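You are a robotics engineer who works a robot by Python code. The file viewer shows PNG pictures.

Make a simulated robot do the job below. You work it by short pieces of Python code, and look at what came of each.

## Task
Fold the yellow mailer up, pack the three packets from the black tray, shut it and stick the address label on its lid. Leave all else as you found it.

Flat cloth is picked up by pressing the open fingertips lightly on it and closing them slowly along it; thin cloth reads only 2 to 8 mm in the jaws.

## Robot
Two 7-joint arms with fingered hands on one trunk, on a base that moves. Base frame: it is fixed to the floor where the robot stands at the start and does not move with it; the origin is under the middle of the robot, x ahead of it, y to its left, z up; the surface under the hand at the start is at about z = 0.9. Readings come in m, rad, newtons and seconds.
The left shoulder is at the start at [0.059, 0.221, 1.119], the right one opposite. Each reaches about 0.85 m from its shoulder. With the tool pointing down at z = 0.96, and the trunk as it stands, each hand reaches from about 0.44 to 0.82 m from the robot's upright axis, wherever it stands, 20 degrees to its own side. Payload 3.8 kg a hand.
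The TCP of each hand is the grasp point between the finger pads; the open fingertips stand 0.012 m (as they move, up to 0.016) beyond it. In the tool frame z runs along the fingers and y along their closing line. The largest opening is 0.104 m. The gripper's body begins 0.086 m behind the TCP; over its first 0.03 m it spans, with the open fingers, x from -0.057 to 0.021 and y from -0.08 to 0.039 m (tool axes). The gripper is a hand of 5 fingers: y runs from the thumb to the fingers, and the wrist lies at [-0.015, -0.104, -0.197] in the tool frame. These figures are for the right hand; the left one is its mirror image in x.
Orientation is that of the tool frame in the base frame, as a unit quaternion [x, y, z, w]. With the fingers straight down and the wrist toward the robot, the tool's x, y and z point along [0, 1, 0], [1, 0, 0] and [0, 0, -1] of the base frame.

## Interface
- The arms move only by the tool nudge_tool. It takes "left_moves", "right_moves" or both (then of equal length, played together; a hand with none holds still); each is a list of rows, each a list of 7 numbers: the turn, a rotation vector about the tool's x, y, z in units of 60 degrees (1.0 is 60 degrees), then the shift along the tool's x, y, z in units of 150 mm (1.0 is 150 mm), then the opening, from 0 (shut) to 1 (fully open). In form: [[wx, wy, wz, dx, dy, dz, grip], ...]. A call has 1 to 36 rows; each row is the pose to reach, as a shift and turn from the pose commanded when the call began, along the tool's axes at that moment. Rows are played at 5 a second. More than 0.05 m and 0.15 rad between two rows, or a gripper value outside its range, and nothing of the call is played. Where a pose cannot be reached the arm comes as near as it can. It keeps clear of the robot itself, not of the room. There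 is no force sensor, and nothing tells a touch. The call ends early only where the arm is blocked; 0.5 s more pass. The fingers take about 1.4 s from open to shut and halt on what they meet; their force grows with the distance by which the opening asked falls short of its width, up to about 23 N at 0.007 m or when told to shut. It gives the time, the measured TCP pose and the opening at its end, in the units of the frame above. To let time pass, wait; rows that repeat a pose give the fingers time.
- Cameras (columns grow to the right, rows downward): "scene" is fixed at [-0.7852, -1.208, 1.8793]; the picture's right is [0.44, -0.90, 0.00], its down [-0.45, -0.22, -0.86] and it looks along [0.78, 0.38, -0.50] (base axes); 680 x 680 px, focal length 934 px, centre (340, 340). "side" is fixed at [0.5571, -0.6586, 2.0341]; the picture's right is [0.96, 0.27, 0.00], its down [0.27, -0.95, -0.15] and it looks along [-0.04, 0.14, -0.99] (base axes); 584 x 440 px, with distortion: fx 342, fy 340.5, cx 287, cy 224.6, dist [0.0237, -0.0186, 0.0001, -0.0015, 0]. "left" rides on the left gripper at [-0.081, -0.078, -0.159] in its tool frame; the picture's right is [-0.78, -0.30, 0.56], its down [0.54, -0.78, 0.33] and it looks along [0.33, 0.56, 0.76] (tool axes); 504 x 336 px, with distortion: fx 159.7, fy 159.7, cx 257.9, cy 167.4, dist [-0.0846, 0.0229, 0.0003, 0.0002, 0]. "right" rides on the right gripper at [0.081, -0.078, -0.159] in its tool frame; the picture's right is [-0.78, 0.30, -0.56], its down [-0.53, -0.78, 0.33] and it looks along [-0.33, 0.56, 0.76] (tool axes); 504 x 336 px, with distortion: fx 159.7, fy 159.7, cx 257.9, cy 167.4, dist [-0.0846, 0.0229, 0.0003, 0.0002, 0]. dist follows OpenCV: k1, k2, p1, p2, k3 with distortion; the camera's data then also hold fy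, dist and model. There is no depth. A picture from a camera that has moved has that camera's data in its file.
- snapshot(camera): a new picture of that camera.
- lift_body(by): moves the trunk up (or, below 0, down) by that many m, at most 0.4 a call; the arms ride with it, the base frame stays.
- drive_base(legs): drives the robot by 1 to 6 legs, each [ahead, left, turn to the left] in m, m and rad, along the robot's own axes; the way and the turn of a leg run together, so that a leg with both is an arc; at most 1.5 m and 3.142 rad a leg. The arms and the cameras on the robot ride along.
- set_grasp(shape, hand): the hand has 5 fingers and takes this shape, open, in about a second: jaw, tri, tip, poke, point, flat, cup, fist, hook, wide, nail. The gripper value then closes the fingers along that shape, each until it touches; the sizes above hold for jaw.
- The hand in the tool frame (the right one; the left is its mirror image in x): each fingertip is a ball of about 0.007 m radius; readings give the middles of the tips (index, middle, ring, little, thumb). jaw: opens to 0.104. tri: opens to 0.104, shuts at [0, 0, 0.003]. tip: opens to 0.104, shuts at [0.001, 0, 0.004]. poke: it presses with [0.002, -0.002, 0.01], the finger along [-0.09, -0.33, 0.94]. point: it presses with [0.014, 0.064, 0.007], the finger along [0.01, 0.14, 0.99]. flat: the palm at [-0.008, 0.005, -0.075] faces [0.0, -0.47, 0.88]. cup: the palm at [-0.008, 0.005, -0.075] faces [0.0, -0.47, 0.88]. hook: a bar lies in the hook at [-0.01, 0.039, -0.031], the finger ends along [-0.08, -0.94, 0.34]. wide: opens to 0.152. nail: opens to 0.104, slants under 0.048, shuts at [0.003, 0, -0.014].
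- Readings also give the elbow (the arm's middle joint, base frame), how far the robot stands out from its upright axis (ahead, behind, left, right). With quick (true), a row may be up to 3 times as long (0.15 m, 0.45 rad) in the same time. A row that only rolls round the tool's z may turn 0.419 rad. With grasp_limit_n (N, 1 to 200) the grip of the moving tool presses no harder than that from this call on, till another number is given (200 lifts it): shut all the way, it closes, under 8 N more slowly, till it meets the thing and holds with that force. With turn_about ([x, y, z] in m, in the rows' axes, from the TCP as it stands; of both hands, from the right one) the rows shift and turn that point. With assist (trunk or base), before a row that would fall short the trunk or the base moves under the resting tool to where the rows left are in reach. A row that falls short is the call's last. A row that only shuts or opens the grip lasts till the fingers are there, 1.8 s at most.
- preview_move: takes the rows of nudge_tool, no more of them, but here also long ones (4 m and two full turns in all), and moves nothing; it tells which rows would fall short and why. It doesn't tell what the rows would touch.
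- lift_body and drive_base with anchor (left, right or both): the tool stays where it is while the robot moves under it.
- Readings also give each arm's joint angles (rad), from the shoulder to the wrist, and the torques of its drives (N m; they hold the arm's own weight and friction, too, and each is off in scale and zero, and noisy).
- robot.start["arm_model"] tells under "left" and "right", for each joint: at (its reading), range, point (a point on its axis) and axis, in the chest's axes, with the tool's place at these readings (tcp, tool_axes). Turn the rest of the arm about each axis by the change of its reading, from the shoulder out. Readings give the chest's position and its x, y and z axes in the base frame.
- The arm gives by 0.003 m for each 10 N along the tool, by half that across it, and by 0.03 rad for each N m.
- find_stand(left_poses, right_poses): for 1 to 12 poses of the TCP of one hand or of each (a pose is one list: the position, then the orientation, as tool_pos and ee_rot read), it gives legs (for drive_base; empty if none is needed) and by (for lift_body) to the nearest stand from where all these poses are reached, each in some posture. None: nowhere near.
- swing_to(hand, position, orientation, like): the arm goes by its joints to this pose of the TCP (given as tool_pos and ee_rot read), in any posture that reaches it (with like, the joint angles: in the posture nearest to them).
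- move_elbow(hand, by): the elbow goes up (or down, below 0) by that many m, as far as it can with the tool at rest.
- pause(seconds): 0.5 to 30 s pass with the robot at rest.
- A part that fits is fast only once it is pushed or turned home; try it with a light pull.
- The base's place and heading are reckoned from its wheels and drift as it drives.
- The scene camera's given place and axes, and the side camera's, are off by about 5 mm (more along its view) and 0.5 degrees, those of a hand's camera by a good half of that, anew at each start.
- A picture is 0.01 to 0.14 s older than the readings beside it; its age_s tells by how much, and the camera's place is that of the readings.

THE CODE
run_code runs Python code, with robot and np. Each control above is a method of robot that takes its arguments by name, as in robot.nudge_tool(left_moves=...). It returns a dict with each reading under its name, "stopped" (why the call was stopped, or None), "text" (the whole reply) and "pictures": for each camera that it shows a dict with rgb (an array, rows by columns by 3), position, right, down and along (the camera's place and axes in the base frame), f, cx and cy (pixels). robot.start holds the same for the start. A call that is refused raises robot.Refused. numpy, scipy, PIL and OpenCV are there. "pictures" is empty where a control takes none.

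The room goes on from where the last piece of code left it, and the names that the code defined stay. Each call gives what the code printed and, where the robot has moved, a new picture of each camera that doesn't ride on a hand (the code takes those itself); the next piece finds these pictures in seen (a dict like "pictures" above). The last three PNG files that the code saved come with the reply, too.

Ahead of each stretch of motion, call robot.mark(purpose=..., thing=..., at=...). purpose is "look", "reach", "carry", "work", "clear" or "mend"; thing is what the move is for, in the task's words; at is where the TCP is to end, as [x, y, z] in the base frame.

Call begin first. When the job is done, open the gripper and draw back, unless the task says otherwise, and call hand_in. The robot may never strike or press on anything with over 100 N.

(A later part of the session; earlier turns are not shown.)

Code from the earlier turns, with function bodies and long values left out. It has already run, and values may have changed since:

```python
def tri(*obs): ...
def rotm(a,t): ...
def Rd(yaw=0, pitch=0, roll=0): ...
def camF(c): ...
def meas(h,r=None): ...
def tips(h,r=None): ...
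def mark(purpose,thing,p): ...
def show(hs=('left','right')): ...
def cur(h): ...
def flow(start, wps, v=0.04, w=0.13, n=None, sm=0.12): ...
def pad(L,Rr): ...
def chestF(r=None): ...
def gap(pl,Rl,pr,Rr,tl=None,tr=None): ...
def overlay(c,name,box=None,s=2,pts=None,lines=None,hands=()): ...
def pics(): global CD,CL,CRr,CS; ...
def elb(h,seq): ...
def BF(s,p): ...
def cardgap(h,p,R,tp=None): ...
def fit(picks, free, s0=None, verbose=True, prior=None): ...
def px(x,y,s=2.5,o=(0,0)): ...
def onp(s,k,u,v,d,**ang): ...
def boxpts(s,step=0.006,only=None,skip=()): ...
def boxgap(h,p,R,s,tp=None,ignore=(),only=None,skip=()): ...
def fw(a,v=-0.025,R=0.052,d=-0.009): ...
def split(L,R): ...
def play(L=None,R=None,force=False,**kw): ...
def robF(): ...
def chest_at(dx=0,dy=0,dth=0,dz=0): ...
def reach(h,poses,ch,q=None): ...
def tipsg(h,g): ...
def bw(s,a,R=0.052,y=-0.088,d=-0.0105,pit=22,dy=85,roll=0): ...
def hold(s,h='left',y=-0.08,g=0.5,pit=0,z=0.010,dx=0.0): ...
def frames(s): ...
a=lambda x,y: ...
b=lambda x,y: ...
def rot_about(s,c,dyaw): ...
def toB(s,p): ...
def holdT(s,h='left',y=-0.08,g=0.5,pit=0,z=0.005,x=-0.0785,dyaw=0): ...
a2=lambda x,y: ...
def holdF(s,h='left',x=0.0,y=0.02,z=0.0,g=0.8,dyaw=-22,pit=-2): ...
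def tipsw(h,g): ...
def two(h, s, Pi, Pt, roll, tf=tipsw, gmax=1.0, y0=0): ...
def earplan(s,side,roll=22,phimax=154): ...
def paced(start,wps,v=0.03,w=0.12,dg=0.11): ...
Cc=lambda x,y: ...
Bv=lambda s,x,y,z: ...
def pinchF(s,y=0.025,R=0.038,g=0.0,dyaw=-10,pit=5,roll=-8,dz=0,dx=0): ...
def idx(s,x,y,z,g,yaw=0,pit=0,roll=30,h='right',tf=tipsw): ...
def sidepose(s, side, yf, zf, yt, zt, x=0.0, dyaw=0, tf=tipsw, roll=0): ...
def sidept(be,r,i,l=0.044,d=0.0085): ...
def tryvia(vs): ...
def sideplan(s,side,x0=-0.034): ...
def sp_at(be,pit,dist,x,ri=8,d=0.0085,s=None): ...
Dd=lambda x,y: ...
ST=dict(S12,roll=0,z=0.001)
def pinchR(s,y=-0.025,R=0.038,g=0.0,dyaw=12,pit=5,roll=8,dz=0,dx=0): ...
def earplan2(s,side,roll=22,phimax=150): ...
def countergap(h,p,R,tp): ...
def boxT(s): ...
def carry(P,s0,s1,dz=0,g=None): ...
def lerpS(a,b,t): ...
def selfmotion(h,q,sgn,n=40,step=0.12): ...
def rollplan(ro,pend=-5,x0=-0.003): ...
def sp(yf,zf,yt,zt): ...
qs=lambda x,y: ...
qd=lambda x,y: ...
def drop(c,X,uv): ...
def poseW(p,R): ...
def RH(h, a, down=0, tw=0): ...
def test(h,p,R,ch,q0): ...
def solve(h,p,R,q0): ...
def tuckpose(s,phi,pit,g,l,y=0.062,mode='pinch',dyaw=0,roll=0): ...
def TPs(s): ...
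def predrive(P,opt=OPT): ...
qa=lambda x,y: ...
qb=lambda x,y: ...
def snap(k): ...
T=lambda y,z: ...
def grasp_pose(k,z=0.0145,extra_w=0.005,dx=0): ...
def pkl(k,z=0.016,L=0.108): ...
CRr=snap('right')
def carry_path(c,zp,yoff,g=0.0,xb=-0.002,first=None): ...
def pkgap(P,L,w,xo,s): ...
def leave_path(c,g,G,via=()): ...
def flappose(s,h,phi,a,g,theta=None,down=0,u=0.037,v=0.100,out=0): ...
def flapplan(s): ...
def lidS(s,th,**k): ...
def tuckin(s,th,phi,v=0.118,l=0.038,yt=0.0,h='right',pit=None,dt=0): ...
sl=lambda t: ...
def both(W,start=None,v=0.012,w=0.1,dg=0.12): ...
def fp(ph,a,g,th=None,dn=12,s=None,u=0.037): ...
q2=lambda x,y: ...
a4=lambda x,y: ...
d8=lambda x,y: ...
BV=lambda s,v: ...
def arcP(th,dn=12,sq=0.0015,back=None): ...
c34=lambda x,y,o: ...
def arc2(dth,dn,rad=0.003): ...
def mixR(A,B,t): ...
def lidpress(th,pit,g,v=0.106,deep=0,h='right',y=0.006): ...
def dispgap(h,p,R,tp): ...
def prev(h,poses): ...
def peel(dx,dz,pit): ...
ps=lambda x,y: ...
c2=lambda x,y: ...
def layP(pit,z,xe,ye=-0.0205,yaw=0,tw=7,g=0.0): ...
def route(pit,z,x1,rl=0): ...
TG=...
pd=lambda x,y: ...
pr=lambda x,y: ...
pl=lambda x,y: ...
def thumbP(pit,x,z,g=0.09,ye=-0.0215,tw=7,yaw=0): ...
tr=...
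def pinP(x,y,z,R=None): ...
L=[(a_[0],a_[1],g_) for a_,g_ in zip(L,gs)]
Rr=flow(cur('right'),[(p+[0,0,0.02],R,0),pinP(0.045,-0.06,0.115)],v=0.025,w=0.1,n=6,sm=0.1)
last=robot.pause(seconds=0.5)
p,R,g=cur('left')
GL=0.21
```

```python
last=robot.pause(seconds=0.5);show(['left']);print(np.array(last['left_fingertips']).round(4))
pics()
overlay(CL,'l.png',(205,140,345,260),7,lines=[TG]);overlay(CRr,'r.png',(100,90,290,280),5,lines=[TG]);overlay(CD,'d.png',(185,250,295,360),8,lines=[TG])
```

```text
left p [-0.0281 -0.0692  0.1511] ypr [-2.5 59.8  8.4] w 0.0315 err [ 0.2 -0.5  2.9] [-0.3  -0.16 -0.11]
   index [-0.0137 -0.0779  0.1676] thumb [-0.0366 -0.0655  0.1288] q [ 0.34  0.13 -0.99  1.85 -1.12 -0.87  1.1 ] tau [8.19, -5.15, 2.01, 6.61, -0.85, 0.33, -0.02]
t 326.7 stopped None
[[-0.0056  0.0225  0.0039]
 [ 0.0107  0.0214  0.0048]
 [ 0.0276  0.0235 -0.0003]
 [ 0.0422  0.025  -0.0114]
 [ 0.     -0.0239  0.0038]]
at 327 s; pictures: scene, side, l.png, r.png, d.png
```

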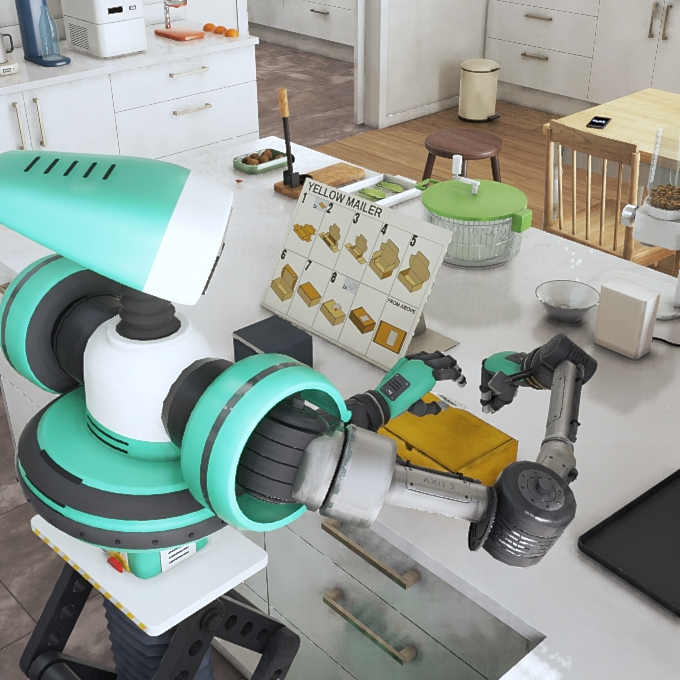

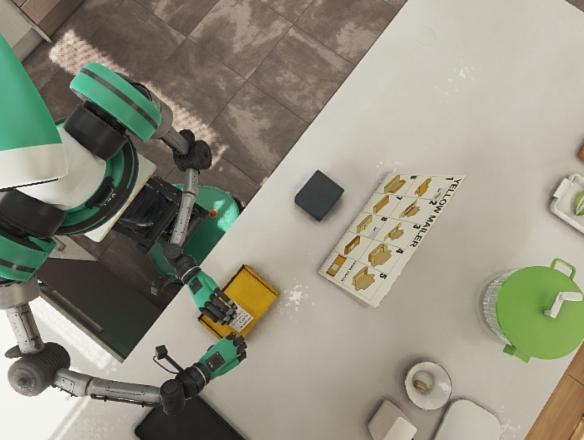

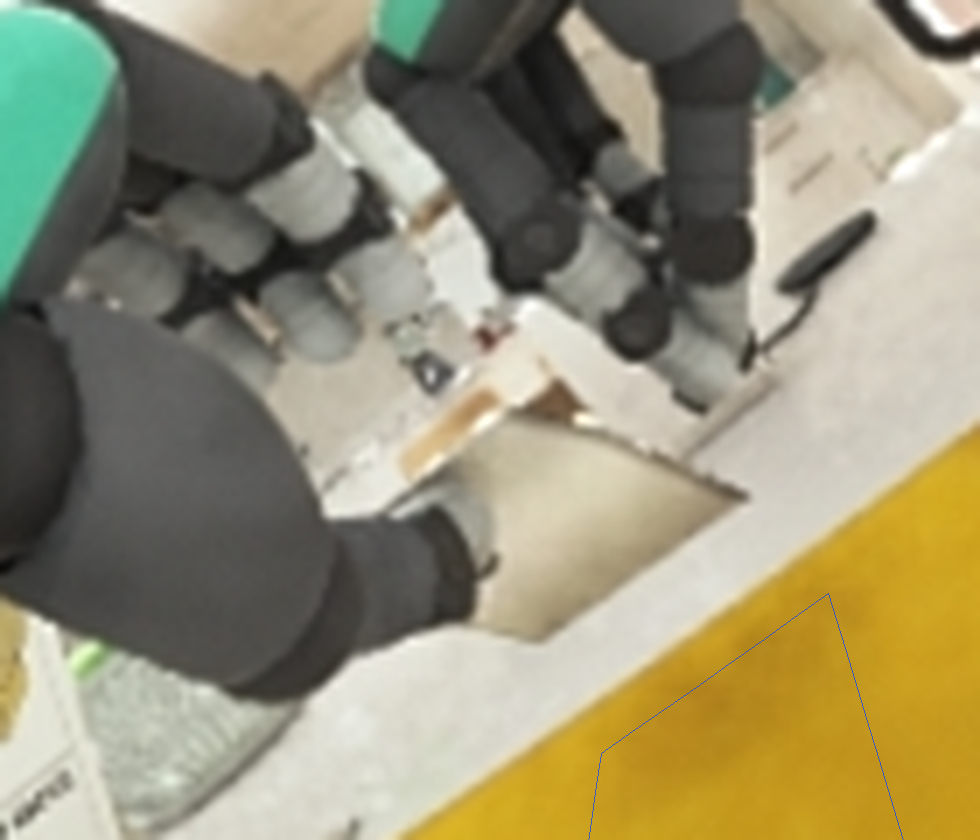

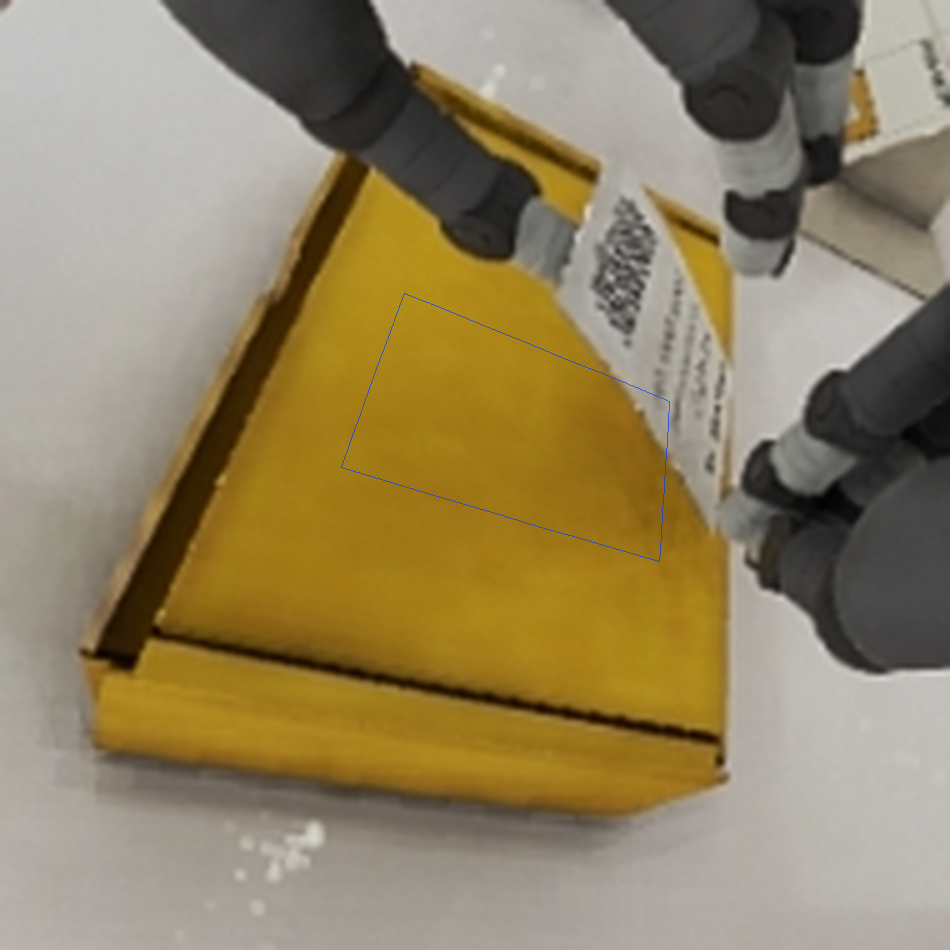

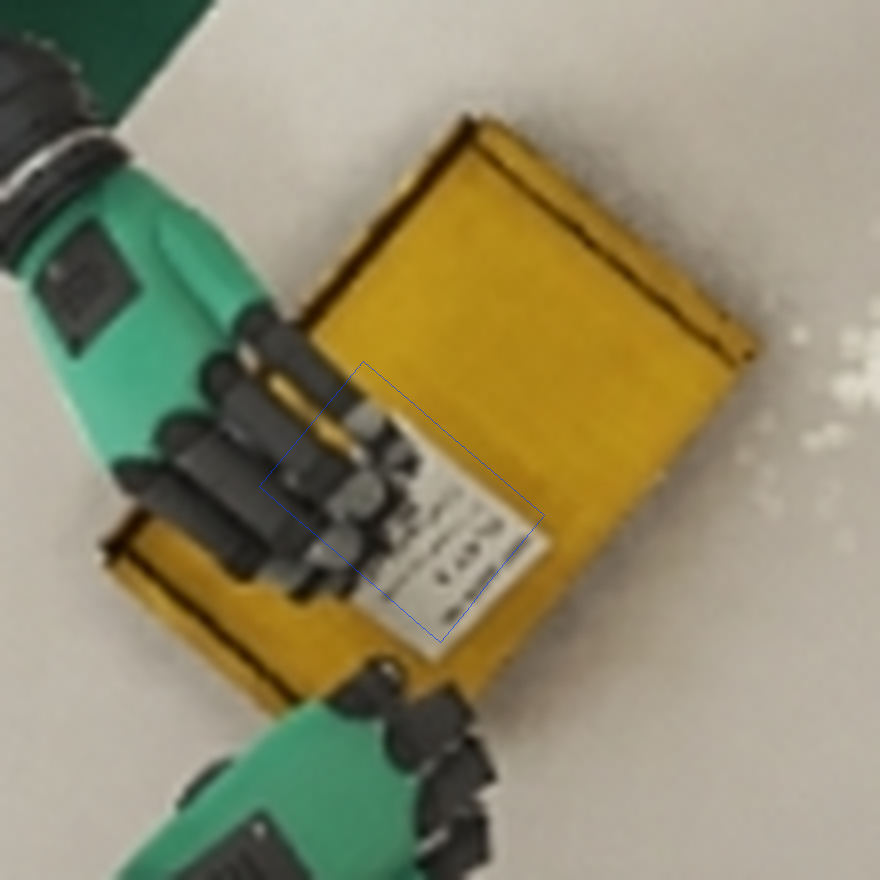

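```python
pd=lambda x,y:(camF(CD),px(x,y,8,(185,250)));pr=lambda x,y:(camF(CRr),px(x,y,5,(100,90)));pl=lambda x,y:(camF(CL),px(x,y,7,(205,140)))
BRc,e1=tri(pl(752,497),pr(715,535),pd(436,662));BLc,e2=tri(pl(540,645),pr(733,372),pd(553,540));NRc,e3=tri(pl(512,412),pr(553,292))
th=np.array(tips('left'))[4]
for n_,X,e in(('BR',BRc,e1),('BL',BLc,e2),('NR',NRc,e3),('thumb',th,0)):print(n_,toB(ST,X).round(4),e)
d=toB(ST,BLc)-toB(ST,BRc);m=(toB(ST,BLc)+toB(ST,BRc))/2-toB(ST,th);print('edge',d,'yaw',np.degrees(np.arctan2(-d[0],d[1])),'roll',np.degrees(np.arcsin(d[2]/np.linalg.norm(d))),'chord',m,np.linalg.norm(m));s_=toB(ST,BRc)-toB(ST,NRc);print('side',s_,np.linalg.norm(s_),np.degrees(np.arctan2(s_[1],s_[0])))
p,R=meas('left');LBt=[(BRc-p)@R,(BLc-p)@R,(NRc-p)@R];tl=np.array(last['left_fingertips'])
def thumbP(pit,x,z,ye=-0.0205,tw=10,yaw=0,rl=0):
    R=Rd(ST['yaw']+yaw,pit,rl)@rotm([0,0,1],np.radians(tw));return(BF(ST,(x,ye,z))-R@tl[4],R,GL)
PL=[thumbP(60,-0.028,0.078),thumbP(52,-0.031,0.076),thumbP(42,-0.036,0.075)]
print([boxgap('left',a_[0],a_[1],ST,tl) for a_ in PL],[toB(ST,a_[0]+a_[1]@tl[0]).round(3) for a_ in PL])
for x in(0.012,0.022):
  for yw,pit,rl in((76,14,0),(76,14,10),(70,30,12),(80,35,10),(76,45,10),(60,45,20),(76,20,20)):
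    R=Rd(ST['yaw']+yw,pit,rl);tw_=np.array([R@t for t in tr]);lo=tw_[:,2].argmin();p=BF(ST,(x,-0.0205,0.071))-tw_[0]-[0,0,tw_[lo,2]-tw_[0,2]]
    print(x,yw,pit,rl,[gap(a_[0],a_[1],p,R,tl,tr)[0] for a_ in PL],reach('right',[(p,R,0)],chestF())[0][:36],[toB(ST,p+R@t).round(3).tolist() for t in tr[[0,1,2,4]]])
```

```text
BR [ 0.049  -0.0513  0.0874] [0.0005, 0.0003, 0.0005]
BL [0.054  0.0085 0.0882] [0.001, 0.0011, 0.0001]
NR [-0.0247 -0.0427  0.1387] [0.0015, 0.0015]
thumb [-0.0161 -0.0203  0.1288] 0
edge [0.005  0.0598 0.0008] yaw -4.752446054982075 roll 0.7784567680830603 chord [ 0.0676 -0.0011 -0.041 ] 0.07903612216933159
side [ 0.0737 -0.0086 -0.0513] 0.09018886402278756 -6.665994463320551
[(0.0067, 39, 'lid'), (0.0054, 40, 'lid'), (0.0044, 40, 'lid')] [array([-0.006, -0.034,  0.117]), array([-0.003, -0.034,  0.111]), array([-0.003, -0.034,  0.105])]
0.012 76 14 0 [0.0039, 0.0023, -0.0026] ok  q4 1.56 q5 1.78 q6 -0.89 q7 -0.8 [[0.012, -0.021, 0.072], [0.027, -0.029, 0.071], [0.043, -0.03, 0.075], [0.016, -0.029, 0.072]]
0.012 76 14 10 [0.0114, 0.0086, 0.0055] ok  q4 1.41 q5 1.90 q6 -1.02 q7 -0.8 [[0.012, -0.021, 0.074], [0.026, -0.029, 0.071], [0.044, -0.03, 0.072], [0.016, -0.029, 0.074]]
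0.012 70 30 12 [0.0088, 0.006, 0.0042] ok  q4 1.51 q5 2.11 q6 -0.78 q7 -0.9 [[0.012, -0.021, 0.076], [0.025, -0.03, 0.071], [0.042, -0.034, 0.072], [0.015, -0.029, 0.074]]
0.012 80 35 10 [0.0068, 0.0041, 0.0023] ok  q4 1.34 q5 2.25 q6 -0.98 q7 -1.2 [[0.012, -0.021, 0.076], [0.027, -0.028, 0.071], [0.044, -0.029, 0.073], [0.016, -0.028, 0.073]]
0.012 76 45 10 [0.0065, 0.004, 0.0025] ok  q4 1.38 q5 2.39 q6 -0.89 q7 -1.4 [[0.012, -0.021, 0.077], [0.026, -0.028, 0.071], [0.043, -0.032, 0.073], [0.016, -0.028, 0.073]]
0.012 60 45 20 [0.01, 0.0076, 0.0058] ok  q4 1.62 q5 2.37 q6 -0.52 q7 -1.1 [[0.012, -0.021, 0.08], [0.022, -0.031, 0.072], [0.038, -0.039, 0.071], [0.013, -0.028, 0.075]]
0.012 76 20 20 [0.0145, 0.0106, 0.0079] ok  q4 1.28 q5 2.07 q6 -1.09 q7 -0.8 [[0.012, -0.021, 0.079], [0.025, -0.029, 0.073], [0.043, -0.03, 0.071], [0.016, -0.029, 0.077]]
0.022 76 14 0 [0.0133, 0.0108, 0.0066] ok  q4 1.51 q5 1.79 q6 -0.90 q7 -0.8 [[0.022, -0.02, 0.072], [0.037, -0.029, 0.071], [0.053, -0.03, 0.075], [0.026, -0.029, 0.072]]
0.022 76 14 10 [0.0185, 0.0162, 0.0137] ok  q4 1.35 q5 1.91 q6 -1.04 q7 -0.8 [[0.022, -0.02, 0.074], [0.036, -0.029, 0.071], [0.054, -0.03, 0.072], [0.026, -0.029, 0.074]]
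0.022 70 30 12 [0.0188, 0.0157, 0.0141] ok  q4 1.46 q5 2.11 q6 -0.80 q7 -1.0 [[0.022, -0.02, 0.076], [0.035, -0.03, 0.071], [0.052, -0.034, 0.072], [0.025, -0.029, 0.074]]
0.022 80 35 10 [0.0166, 0.0137, 0.0123] ok  q4 1.28 q5 2.24 q6 -1.00 q7 -1.2 [[0.022, -0.02, 0.076], [0.037, -0.028, 0.071], [0.054, -0.029, 0.073], [0.026, -0.028, 0.073]]
0.022 76 45 10 [0.0163, 0.0132, 0.012] ok  q4 1.33 q5 2.38 q6 -0.91 q7 -1.4 [[0.022, -0.02, 0.077], [0.036, -0.028, 0.071], [0.053, -0.032, 0.073], [0.026, -0.028, 0.073]]
0.022 60 45 20 [0.0199, 0.0168, 0.0131] ok  q4 1.58 q5 2.36 q6 -0.54 q7 -1.1 [[0.022, -0.02, 0.08], [0.032, -0.031, 0.072], [0.048, -0.039, 0.071], [0.023, -0.028, 0.075]]
0.022 76 20 20 [0.0234, 0.0194, 0.0166] ok  q4 1.22 q5 2.07 q6 -1.11 q7 -0.8 [[0.022, -0.02, 0.079], [0.035, -0.029, 0.073], [0.053, -0.03, 0.071], [0.026, -0.029, 0.077]]
at 327 s; pictures: none, as the robot has not moved
```

```python
kw=dict(yaw=5.5,ye=-0.0205)
WL=[thumbP(60,-0.0218,0.1035,**kw),thumbP(59,-0.026,0.09,**kw),thumbP(57,-0.0295,0.077,**kw)]
print([toB(ST,WL[0][0]+WL[0][1]@c).round(4) for c in LBt])
L=paced(cur('left'),WL,v=0.008,w=0.05);print(len(L))
Rpin=Rd(ST['yaw']+76,14,6)
Pn=pinP(0.015,-0.016,0.073);print([toB(ST,Pn[0]+Rpin@t).round(4).tolist() for t in tr])
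Rr=flow(cur('right'),[pinP(0.034,-0.045,0.105),pinP(0.019,-0.018,0.088)],v=0.02,n=len(L),sm=0.1)
Rp=[pinP(0.016,-0.016,0.079),pinP(0.015,-0.016,0.073),pinP(0.015,-0.016,0.067),pinP(0.015,-0.016,0.061)]
L2,R2=pad(L,Rr+Rp)
print([gap(a_[0],a_[1],b_[0],b_[1],tl,tr)[0] for a_,b_ in zip(L2,R2)],boxgap('left',L[-1][0],L[-1][1],ST,tl))
assert min(gap(a_[0],a_[1],b_[0],b_[1],tl,tr)[0] for a_,b_ in zip(L2,R2))>0.006
mark('mend','address label (lay it on the lid again)',L[-1][0])
play(L,Rr);show(['left','right'])
pics()
overlay(CL,'l.png',(205,130,345,250),7,lines=[TG]);overlay(CRr,'r.png',(130,110,300,270),5.5,lines=[TG]);overlay(CS,'s.png',(400,370,500,460),10,lines=[TG])
```

```text
[array([ 0.0459, -0.0448,  0.0618]), array([0.045 , 0.0153, 0.0629]), array([-0.0281, -0.0437,  0.1133])]
7
[[0.015, -0.016, 0.073], [0.0295, -0.0248, 0.0708], [0.0466, -0.0259, 0.0731], [0.0619, -0.0315, 0.0831], [0.0193, -0.0242, 0.073]]
[0.0264, 0.0241, 0.0223, 0.0205, 0.0171, 0.0127, 0.0097, 0.0085, 0.0084, 0.0102, 0.0122] (0.0061, 40, 'lid')
left p [-0.0387 -0.0728  0.1007] ypr [ 2.6 56.3  8.2] w 0.0317 err [ 1.3 -3.7  1.9] [-0.18  0.25  0.04]
   index [-0.0226 -0.0799  0.1163] thumb [-0.0489 -0.0701  0.0789] q [ 0.29  0.08 -1.03  1.74 -1.23 -0.97  1.19] tau [7.61, -5.65, 1.68, 7.0, -1.09, 0.2, -0.01]
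right p [ 0.0008 -0.0685  0.0911] ypr [78.7 14.1  5.7] w 0.0 err [-1.4  0.3  1.2] [ 0.05 -0.32  0.09]
   index [-0.0061 -0.0628  0.0885] thumb [ 0.0015 -0.0682  0.0902] q [ 1.05  0.77 -1.05  1.46  1.85 -1.   -0.8 ] tau [14.92, 2.65, 7.8, 2.41, 0.69, 0.59, -0.01]
t 328.6 stopped None
at 329 s; pictures: scene, side, l.png, r.png, s.png
```

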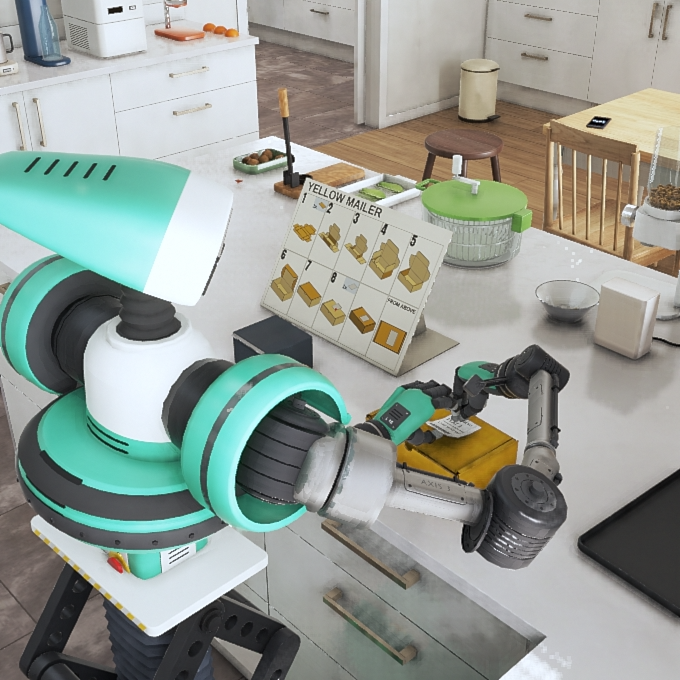

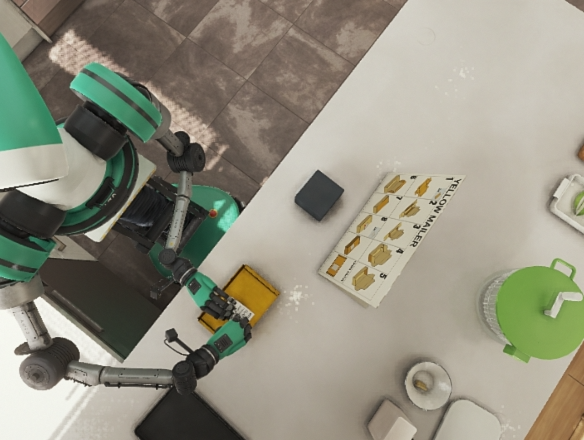

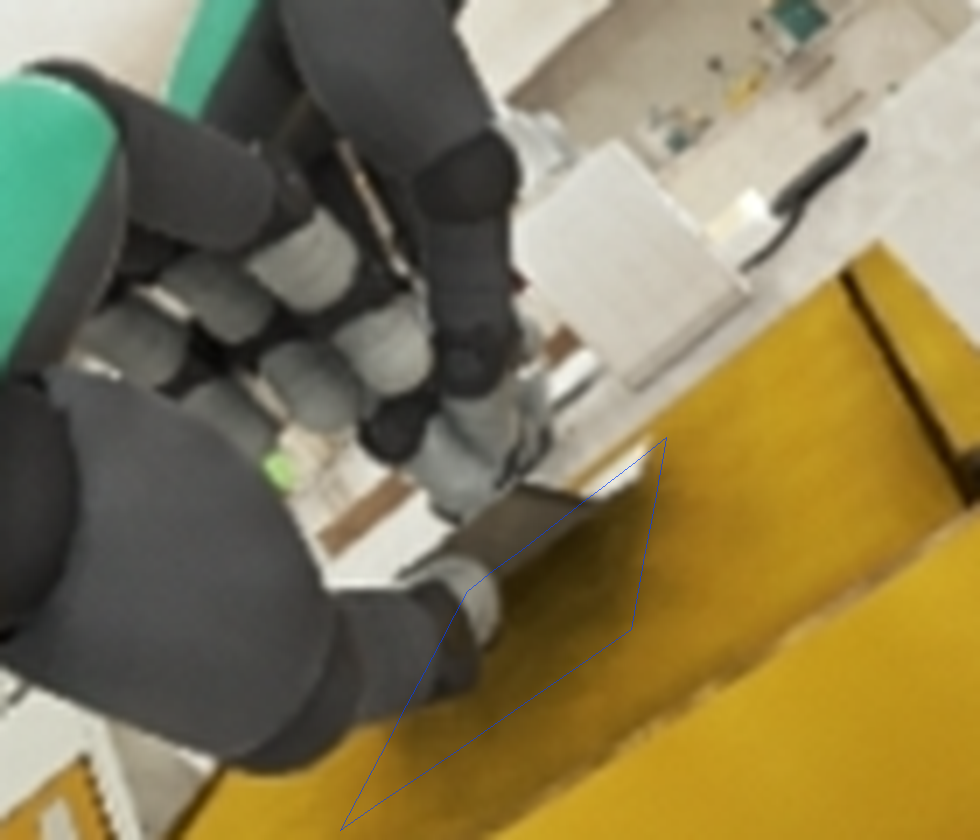

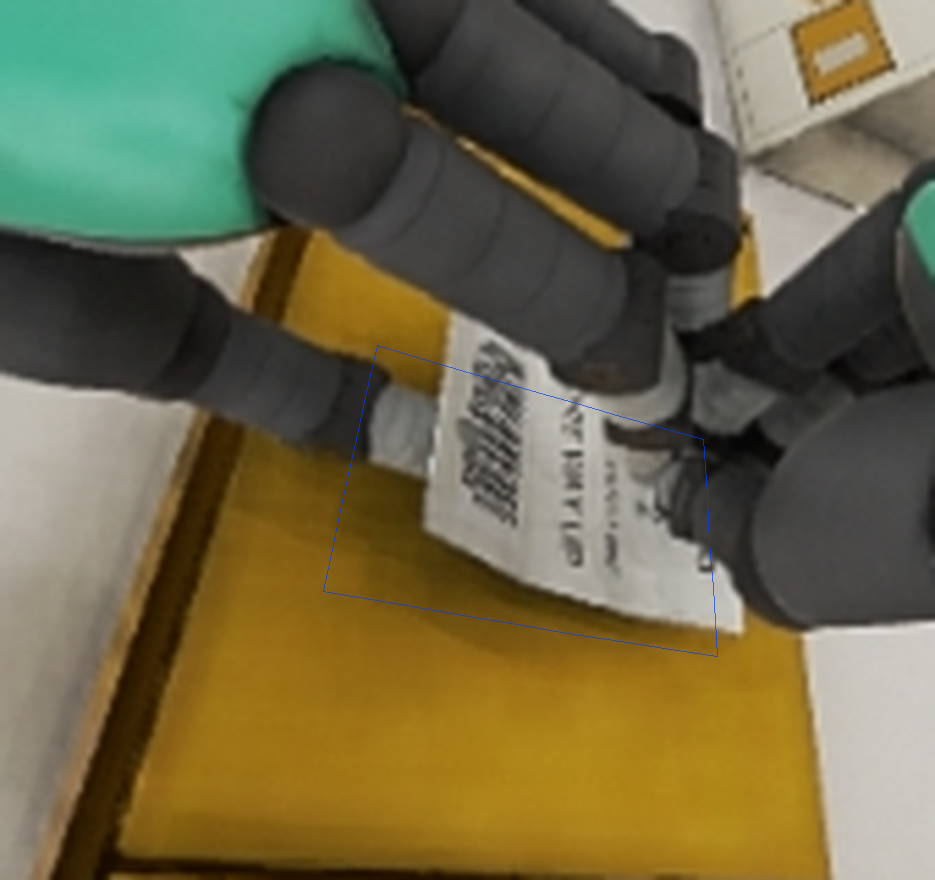

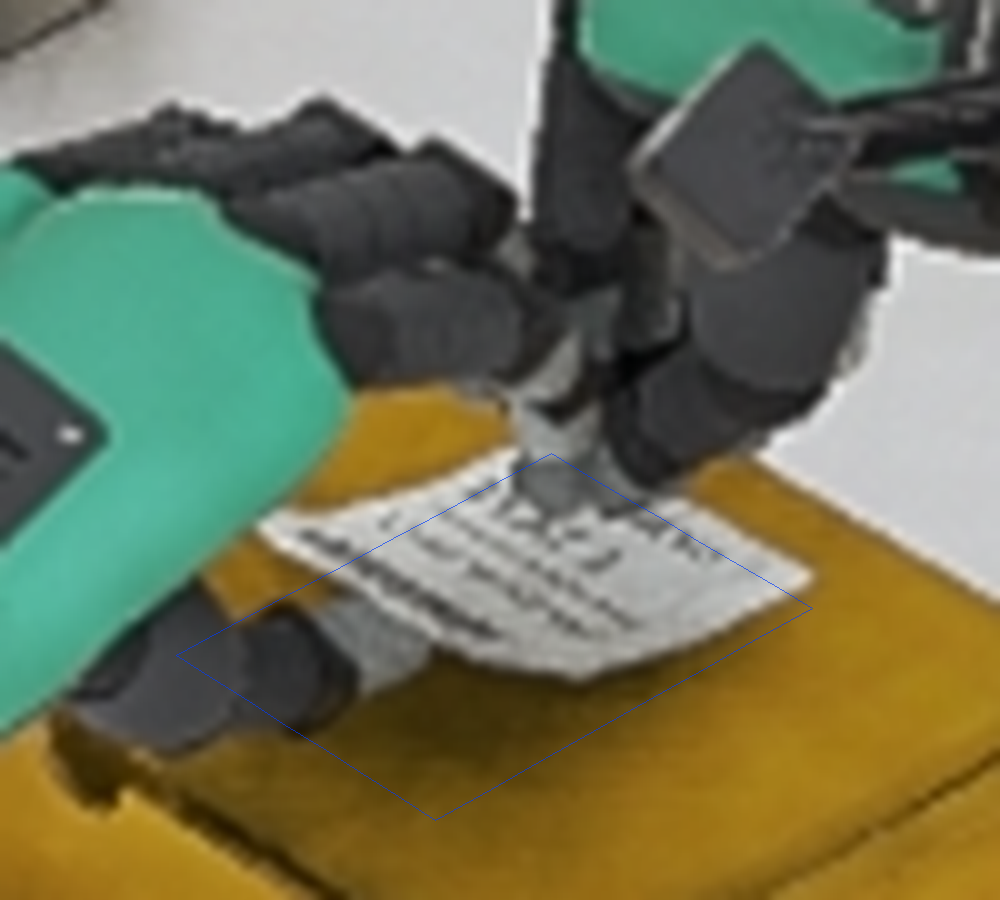

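```python
tauL0=np.array(last['left_joint torques']) if 'left_joint torques' in last else None
mark('work','address label (press it on)',Rp[-1][0])
play(None,Rp);show(['left','right']);print([toB(ST,t).round(4).tolist() for t in tips('right')])
pics()
overlay(CL,'l.png',(205,130,345,250),7,lines=[TG]);overlay(CRr,'r.png',(130,110,300,270),5.5,lines=[TG]);overlay(CS,'s.png',(400,370,500,460),10,lines=[TG])
```

```text
left p [-0.0392 -0.0727  0.1008] ypr [ 2.6 56.6  8.1] w 0.0312 err [ 0.7 -3.7  2. ] [-0.31  0.03  0.02]
   index [-0.0232 -0.0799  0.1165] thumb [-0.0506 -0.07    0.0785] q [ 0.29  0.08 -1.03  1.74 -1.23 -0.97  1.19] tau [8.46, -6.26, 1.31, 8.62, -1.28, 0.22, 0.0]
right p [-0.0018 -0.0669  0.0762] ypr [78.7 14.8  5.3] w 0.0 err [ 0.   0.  13.3] [ 0.68 -0.82  0.01]
   index [-0.0087 -0.0612  0.0736] thumb [-0.0012 -0.0666  0.0753] q [ 1.01  0.76 -1.05  1.46  1.84 -0.96 -0.83] tau [6.16, 3.68, 0.91, -0.89, -1.59, -0.46, -0.13]
t 329.7 stopped None
[[0.012, -0.0173, 0.0736], [0.0295, -0.0256, 0.0729], [0.0467, -0.0258, 0.0747], [0.0618, -0.0315, 0.0849], [0.0193, -0.023, 0.0753]]
at 330 s; pictures: scene, side, l.png, r.png, s.png
```

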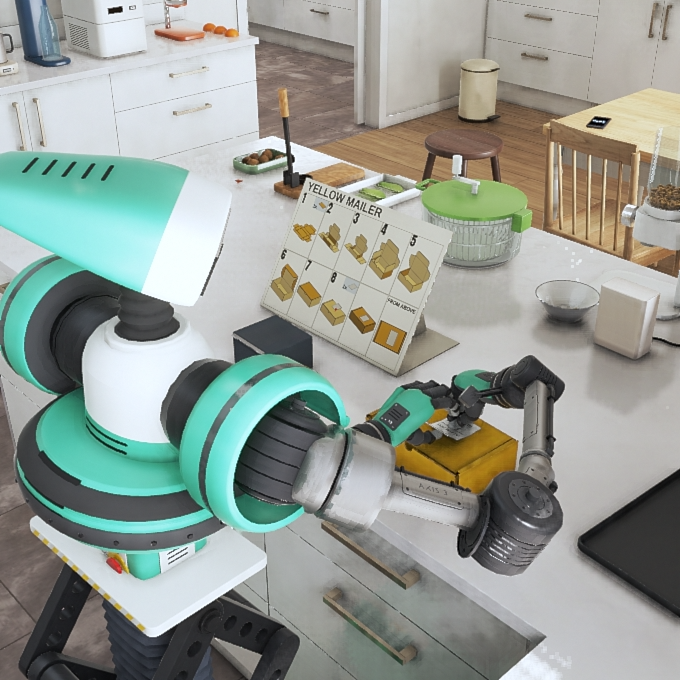

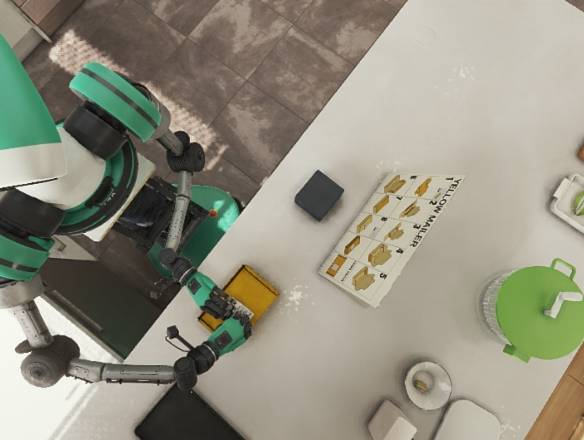

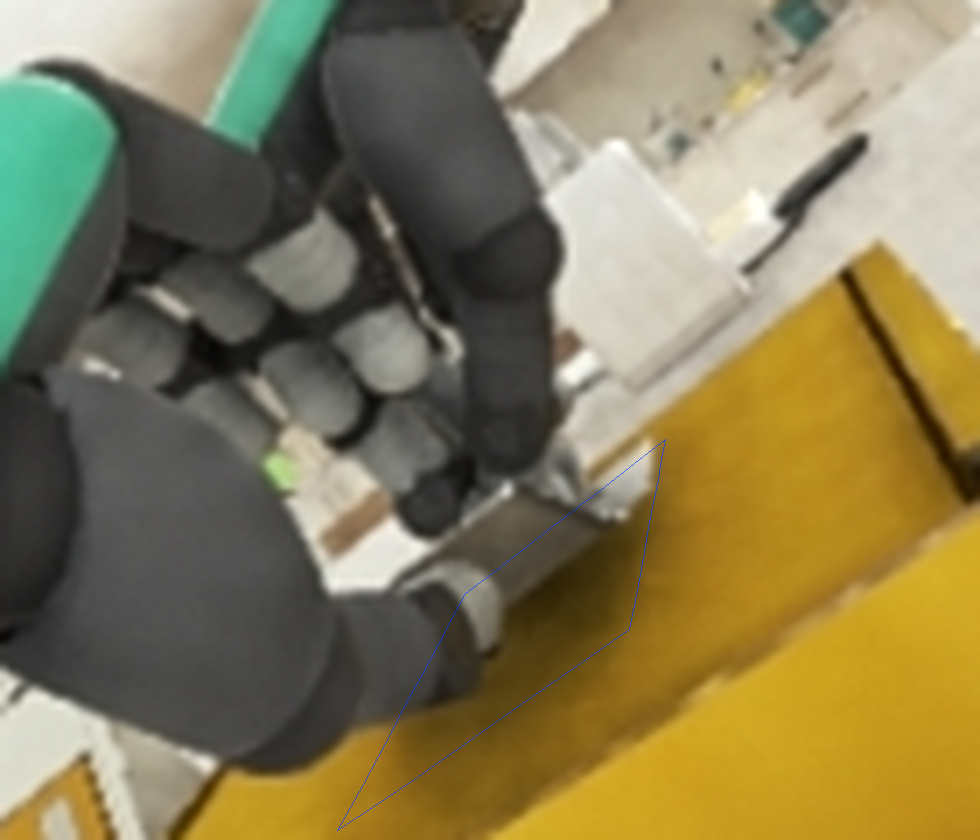

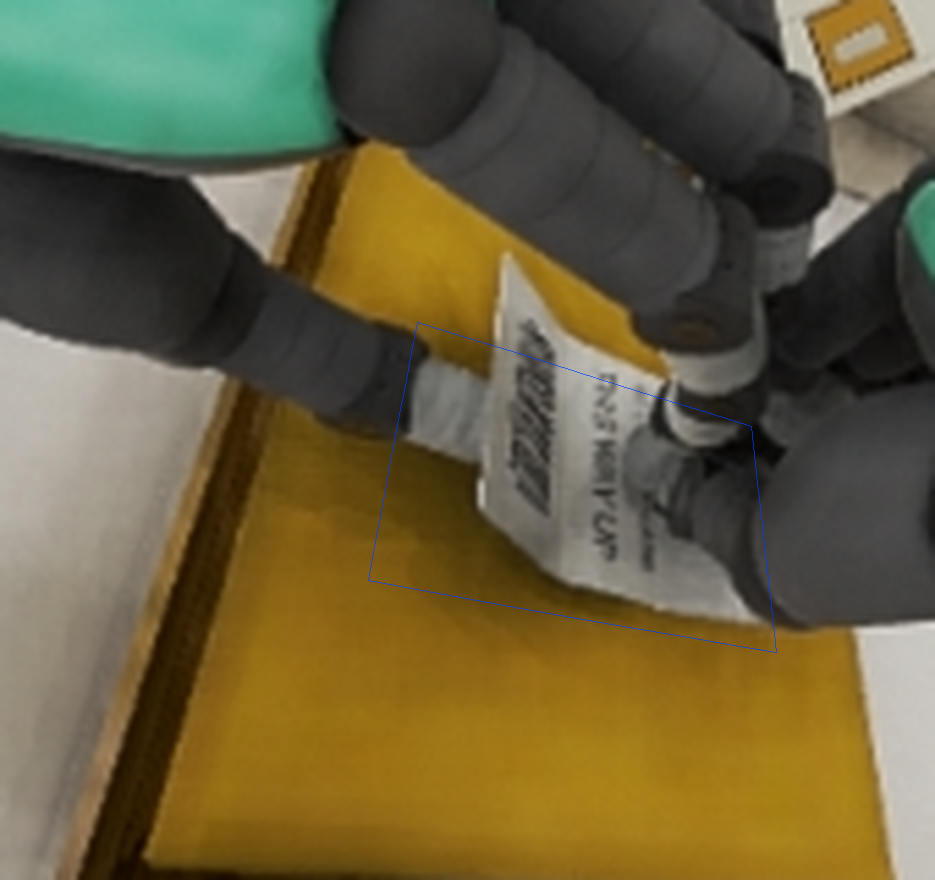

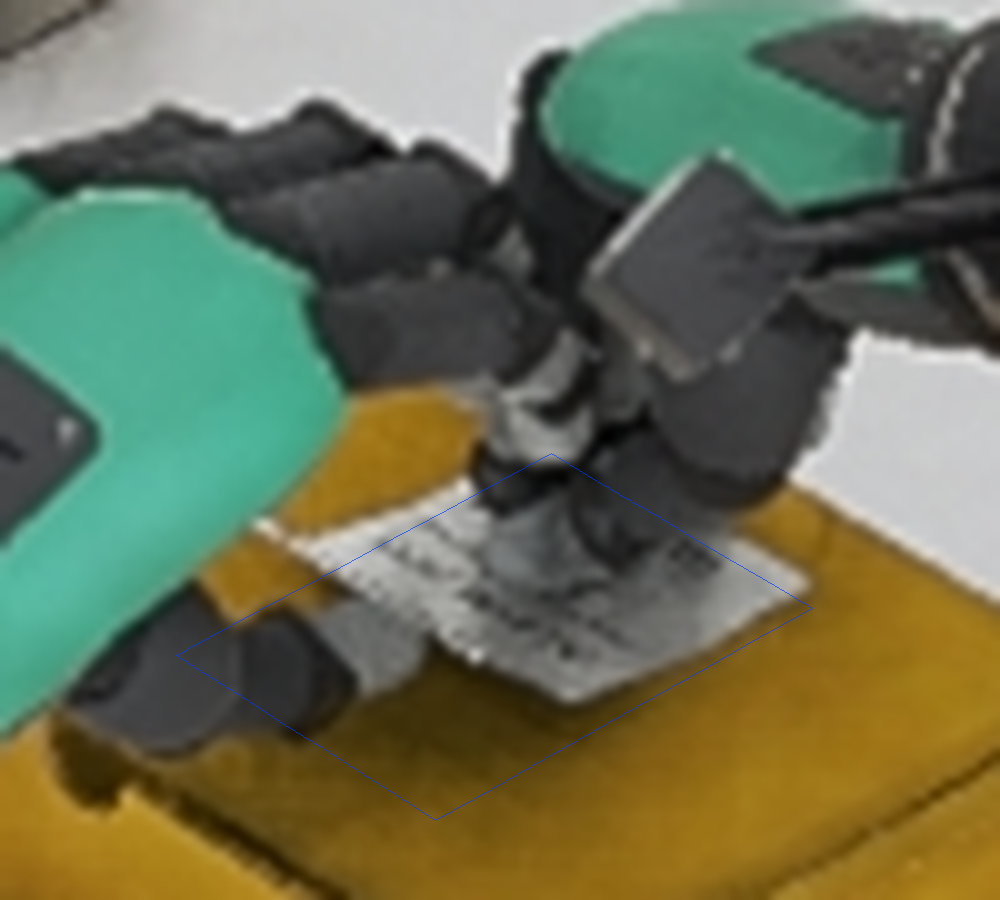

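```python
p,R,g=cur('left');ux=BV(ST,[1,0,0])
seq=[(p-ux*0.003,R,g),(p-ux*0.006+[0,0,-0.001],R,g),(p-ux*0.009+[0,0,-0.001],R,g)]
mark('clear','address label',seq[-1][0])
play(seq,None);show(['left','right']);print([toB(ST,t).round(4).tolist() for t in tips('right')],toB(ST,tips('left')[4]).round(4))
pics()
overlay(CL,'l.png',(205,130,345,250),7,lines=[TG]);overlay(CRr,'r.png',(130,110,300,270),5.5,lines=[TG]);overlay(CS,'s.png',(400,370,500,460),10,lines=[TG])
```

```text
left p [-0.0457 -0.0698  0.0985] ypr [ 2.6 56.6  8.1] w 0.0296 err [ 3.2 -0.3  0.7] [-0.31  0.03  0.02]
   index [-0.0297 -0.0769  0.1142] thumb [-0.0565 -0.0669  0.0775] q [ 0.27  0.09 -1.03  1.76 -1.24 -0.98  1.19] tau [6.83, -6.62, 0.68, 8.71, -1.18, 0.22, -0.09]
right p [-0.0018 -0.0666  0.0761] ypr [78.7 14.8  5.3] w 0.0 err [ 0.1  0.3 13.2] [ 0.68 -0.82  0.01]
   index [-0.0087 -0.061   0.0735] thumb [-0.0014 -0.0658  0.0748] q [ 1.01  0.77 -1.05  1.46  1.84 -0.96 -0.83] tau [6.71, 3.45, 1.05, -1.39, -1.58, -0.48, -0.16]
t 330.8 stopped None
[[0.0121, -0.017, 0.0735], [0.0296, -0.0254, 0.0728], [0.0468, -0.0256, 0.0746], [0.0619, -0.0313, 0.0848], [0.0191, -0.0222, 0.0748]] [-0.0359 -0.0208  0.0775]
at 331 s; pictures: scene, side, l.png, r.png, s.png
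```

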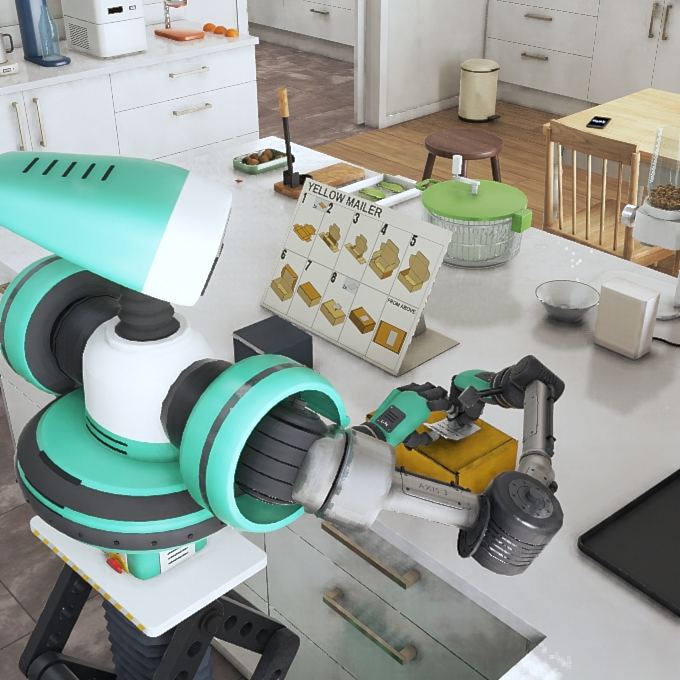

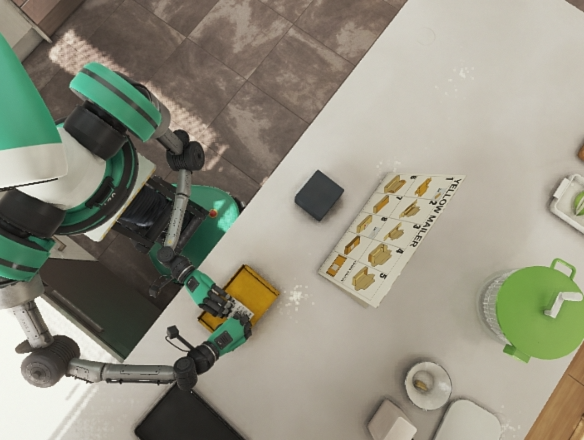

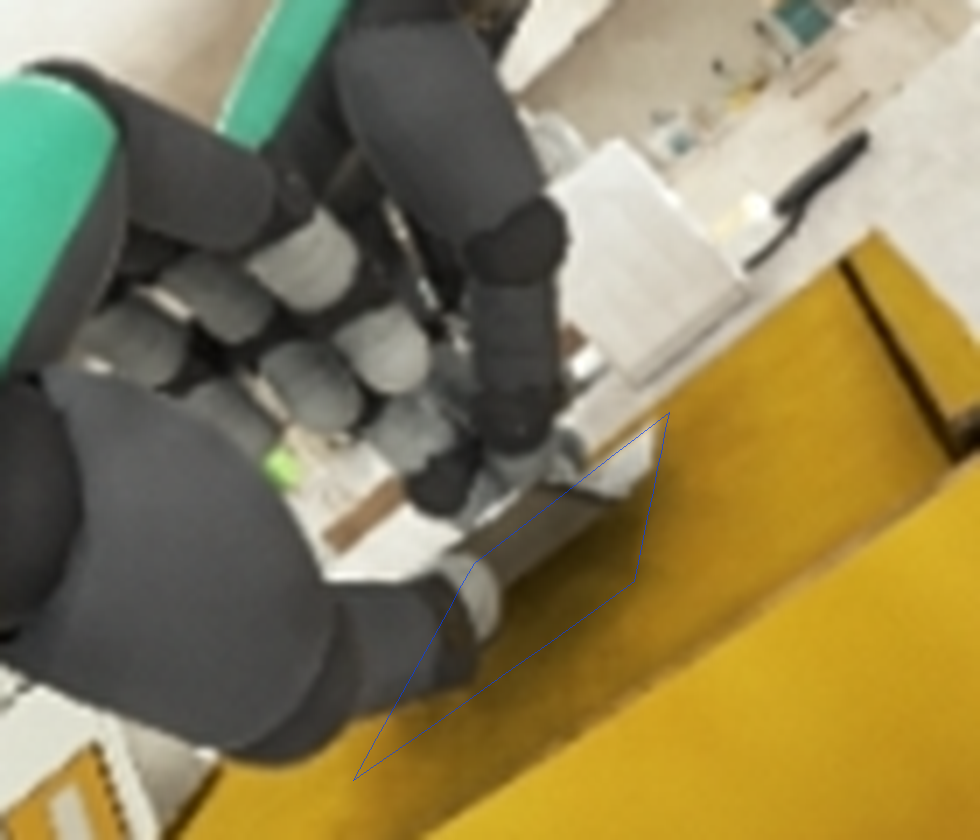

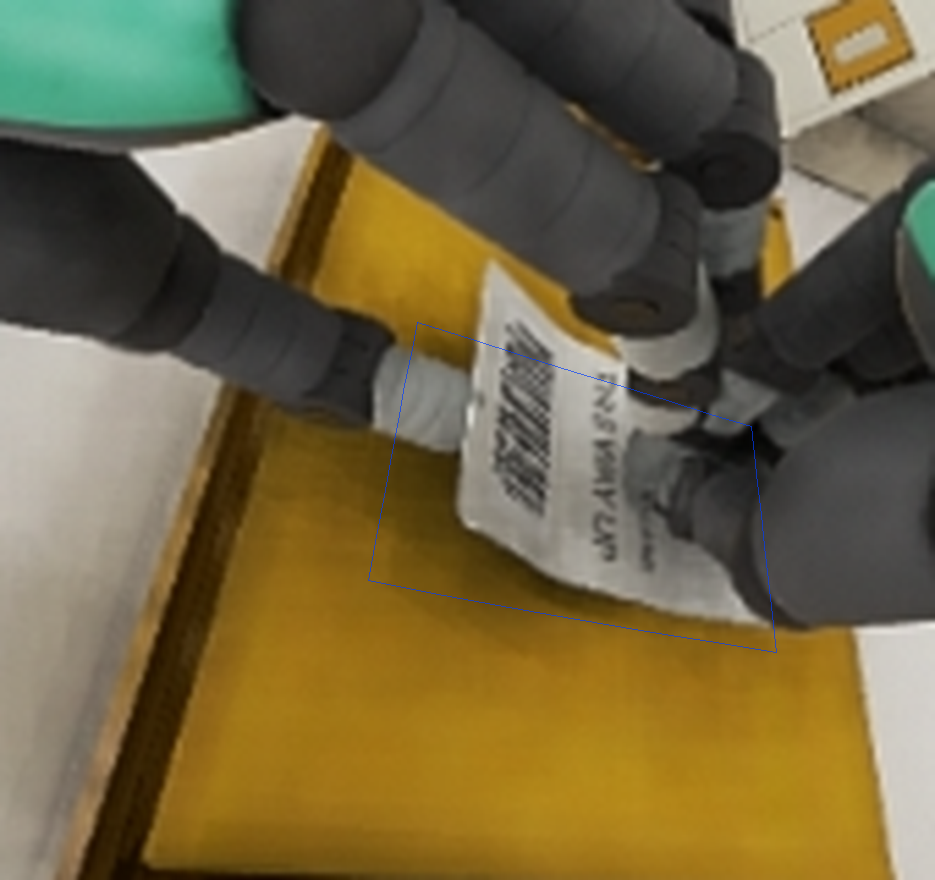

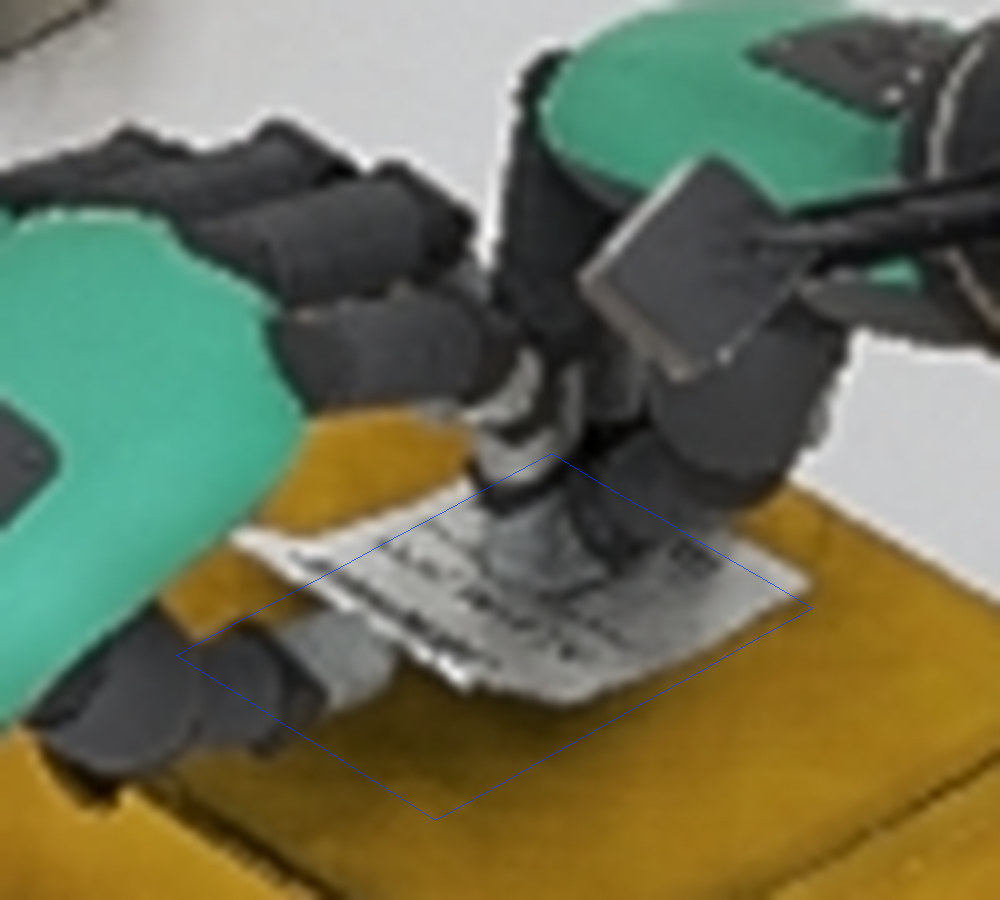

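```python
p,R,g=cur('left')
seq=[(p-ux*0.005,R,g),(p-ux*0.012+[0,0,0.001],R,g),(p-ux*0.022+[0,0,0.004],R,g)]
print([boxgap('left',a_[0],a_[1],ST,tl) for a_ in seq])
mark('clear','address label',seq[-1][0])
play(seq,None);show(['left','right'])
pics()
overlay(CL,'l.png',(205,130,345,250),7,lines=[TG]);overlay(CRr,'r.png',(130,110,300,270),5.5,lines=[TG]);overlay(CS,'s.png',(400,370,500,460),10,lines=[TG])
```

```text
[(0.0047, 38, 'front'), (0.0056, 38, 'front'), (0.0075, 39, 'front')]
left p [-0.0689 -0.0714  0.1031] ypr [ 2.7 56.4  8.1] w 0.0322 err [ 1.9 -0.9  1.3] [-0.31  0.13  0.14]
   index [-0.0529 -0.0785  0.1187] thumb [-0.08   -0.0685  0.0811] q [ 0.22  0.11 -1.06  1.83 -1.26 -1.01  1.17] tau [6.85, -6.05, 1.58, 7.14, -0.96, 0.35, -0.06]
right p [-0.0018 -0.0663  0.0758] ypr [78.7 14.8  5.2] w 0.0 err [ 0.1  0.6 12.9] [ 0.58 -0.94 -0.01]
   index [-0.0087 -0.0606  0.0732] thumb [-0.0021 -0.0664  0.0764] q [ 1.01  0.76 -1.05  1.46  1.84 -0.96 -0.83] tau [6.61, 4.69, 0.91, -1.25, -1.57, -0.62, -0.07]
t 332.6 stopped None
at 333 s; pictures: scene, side, l.png, r.png, s.png
```

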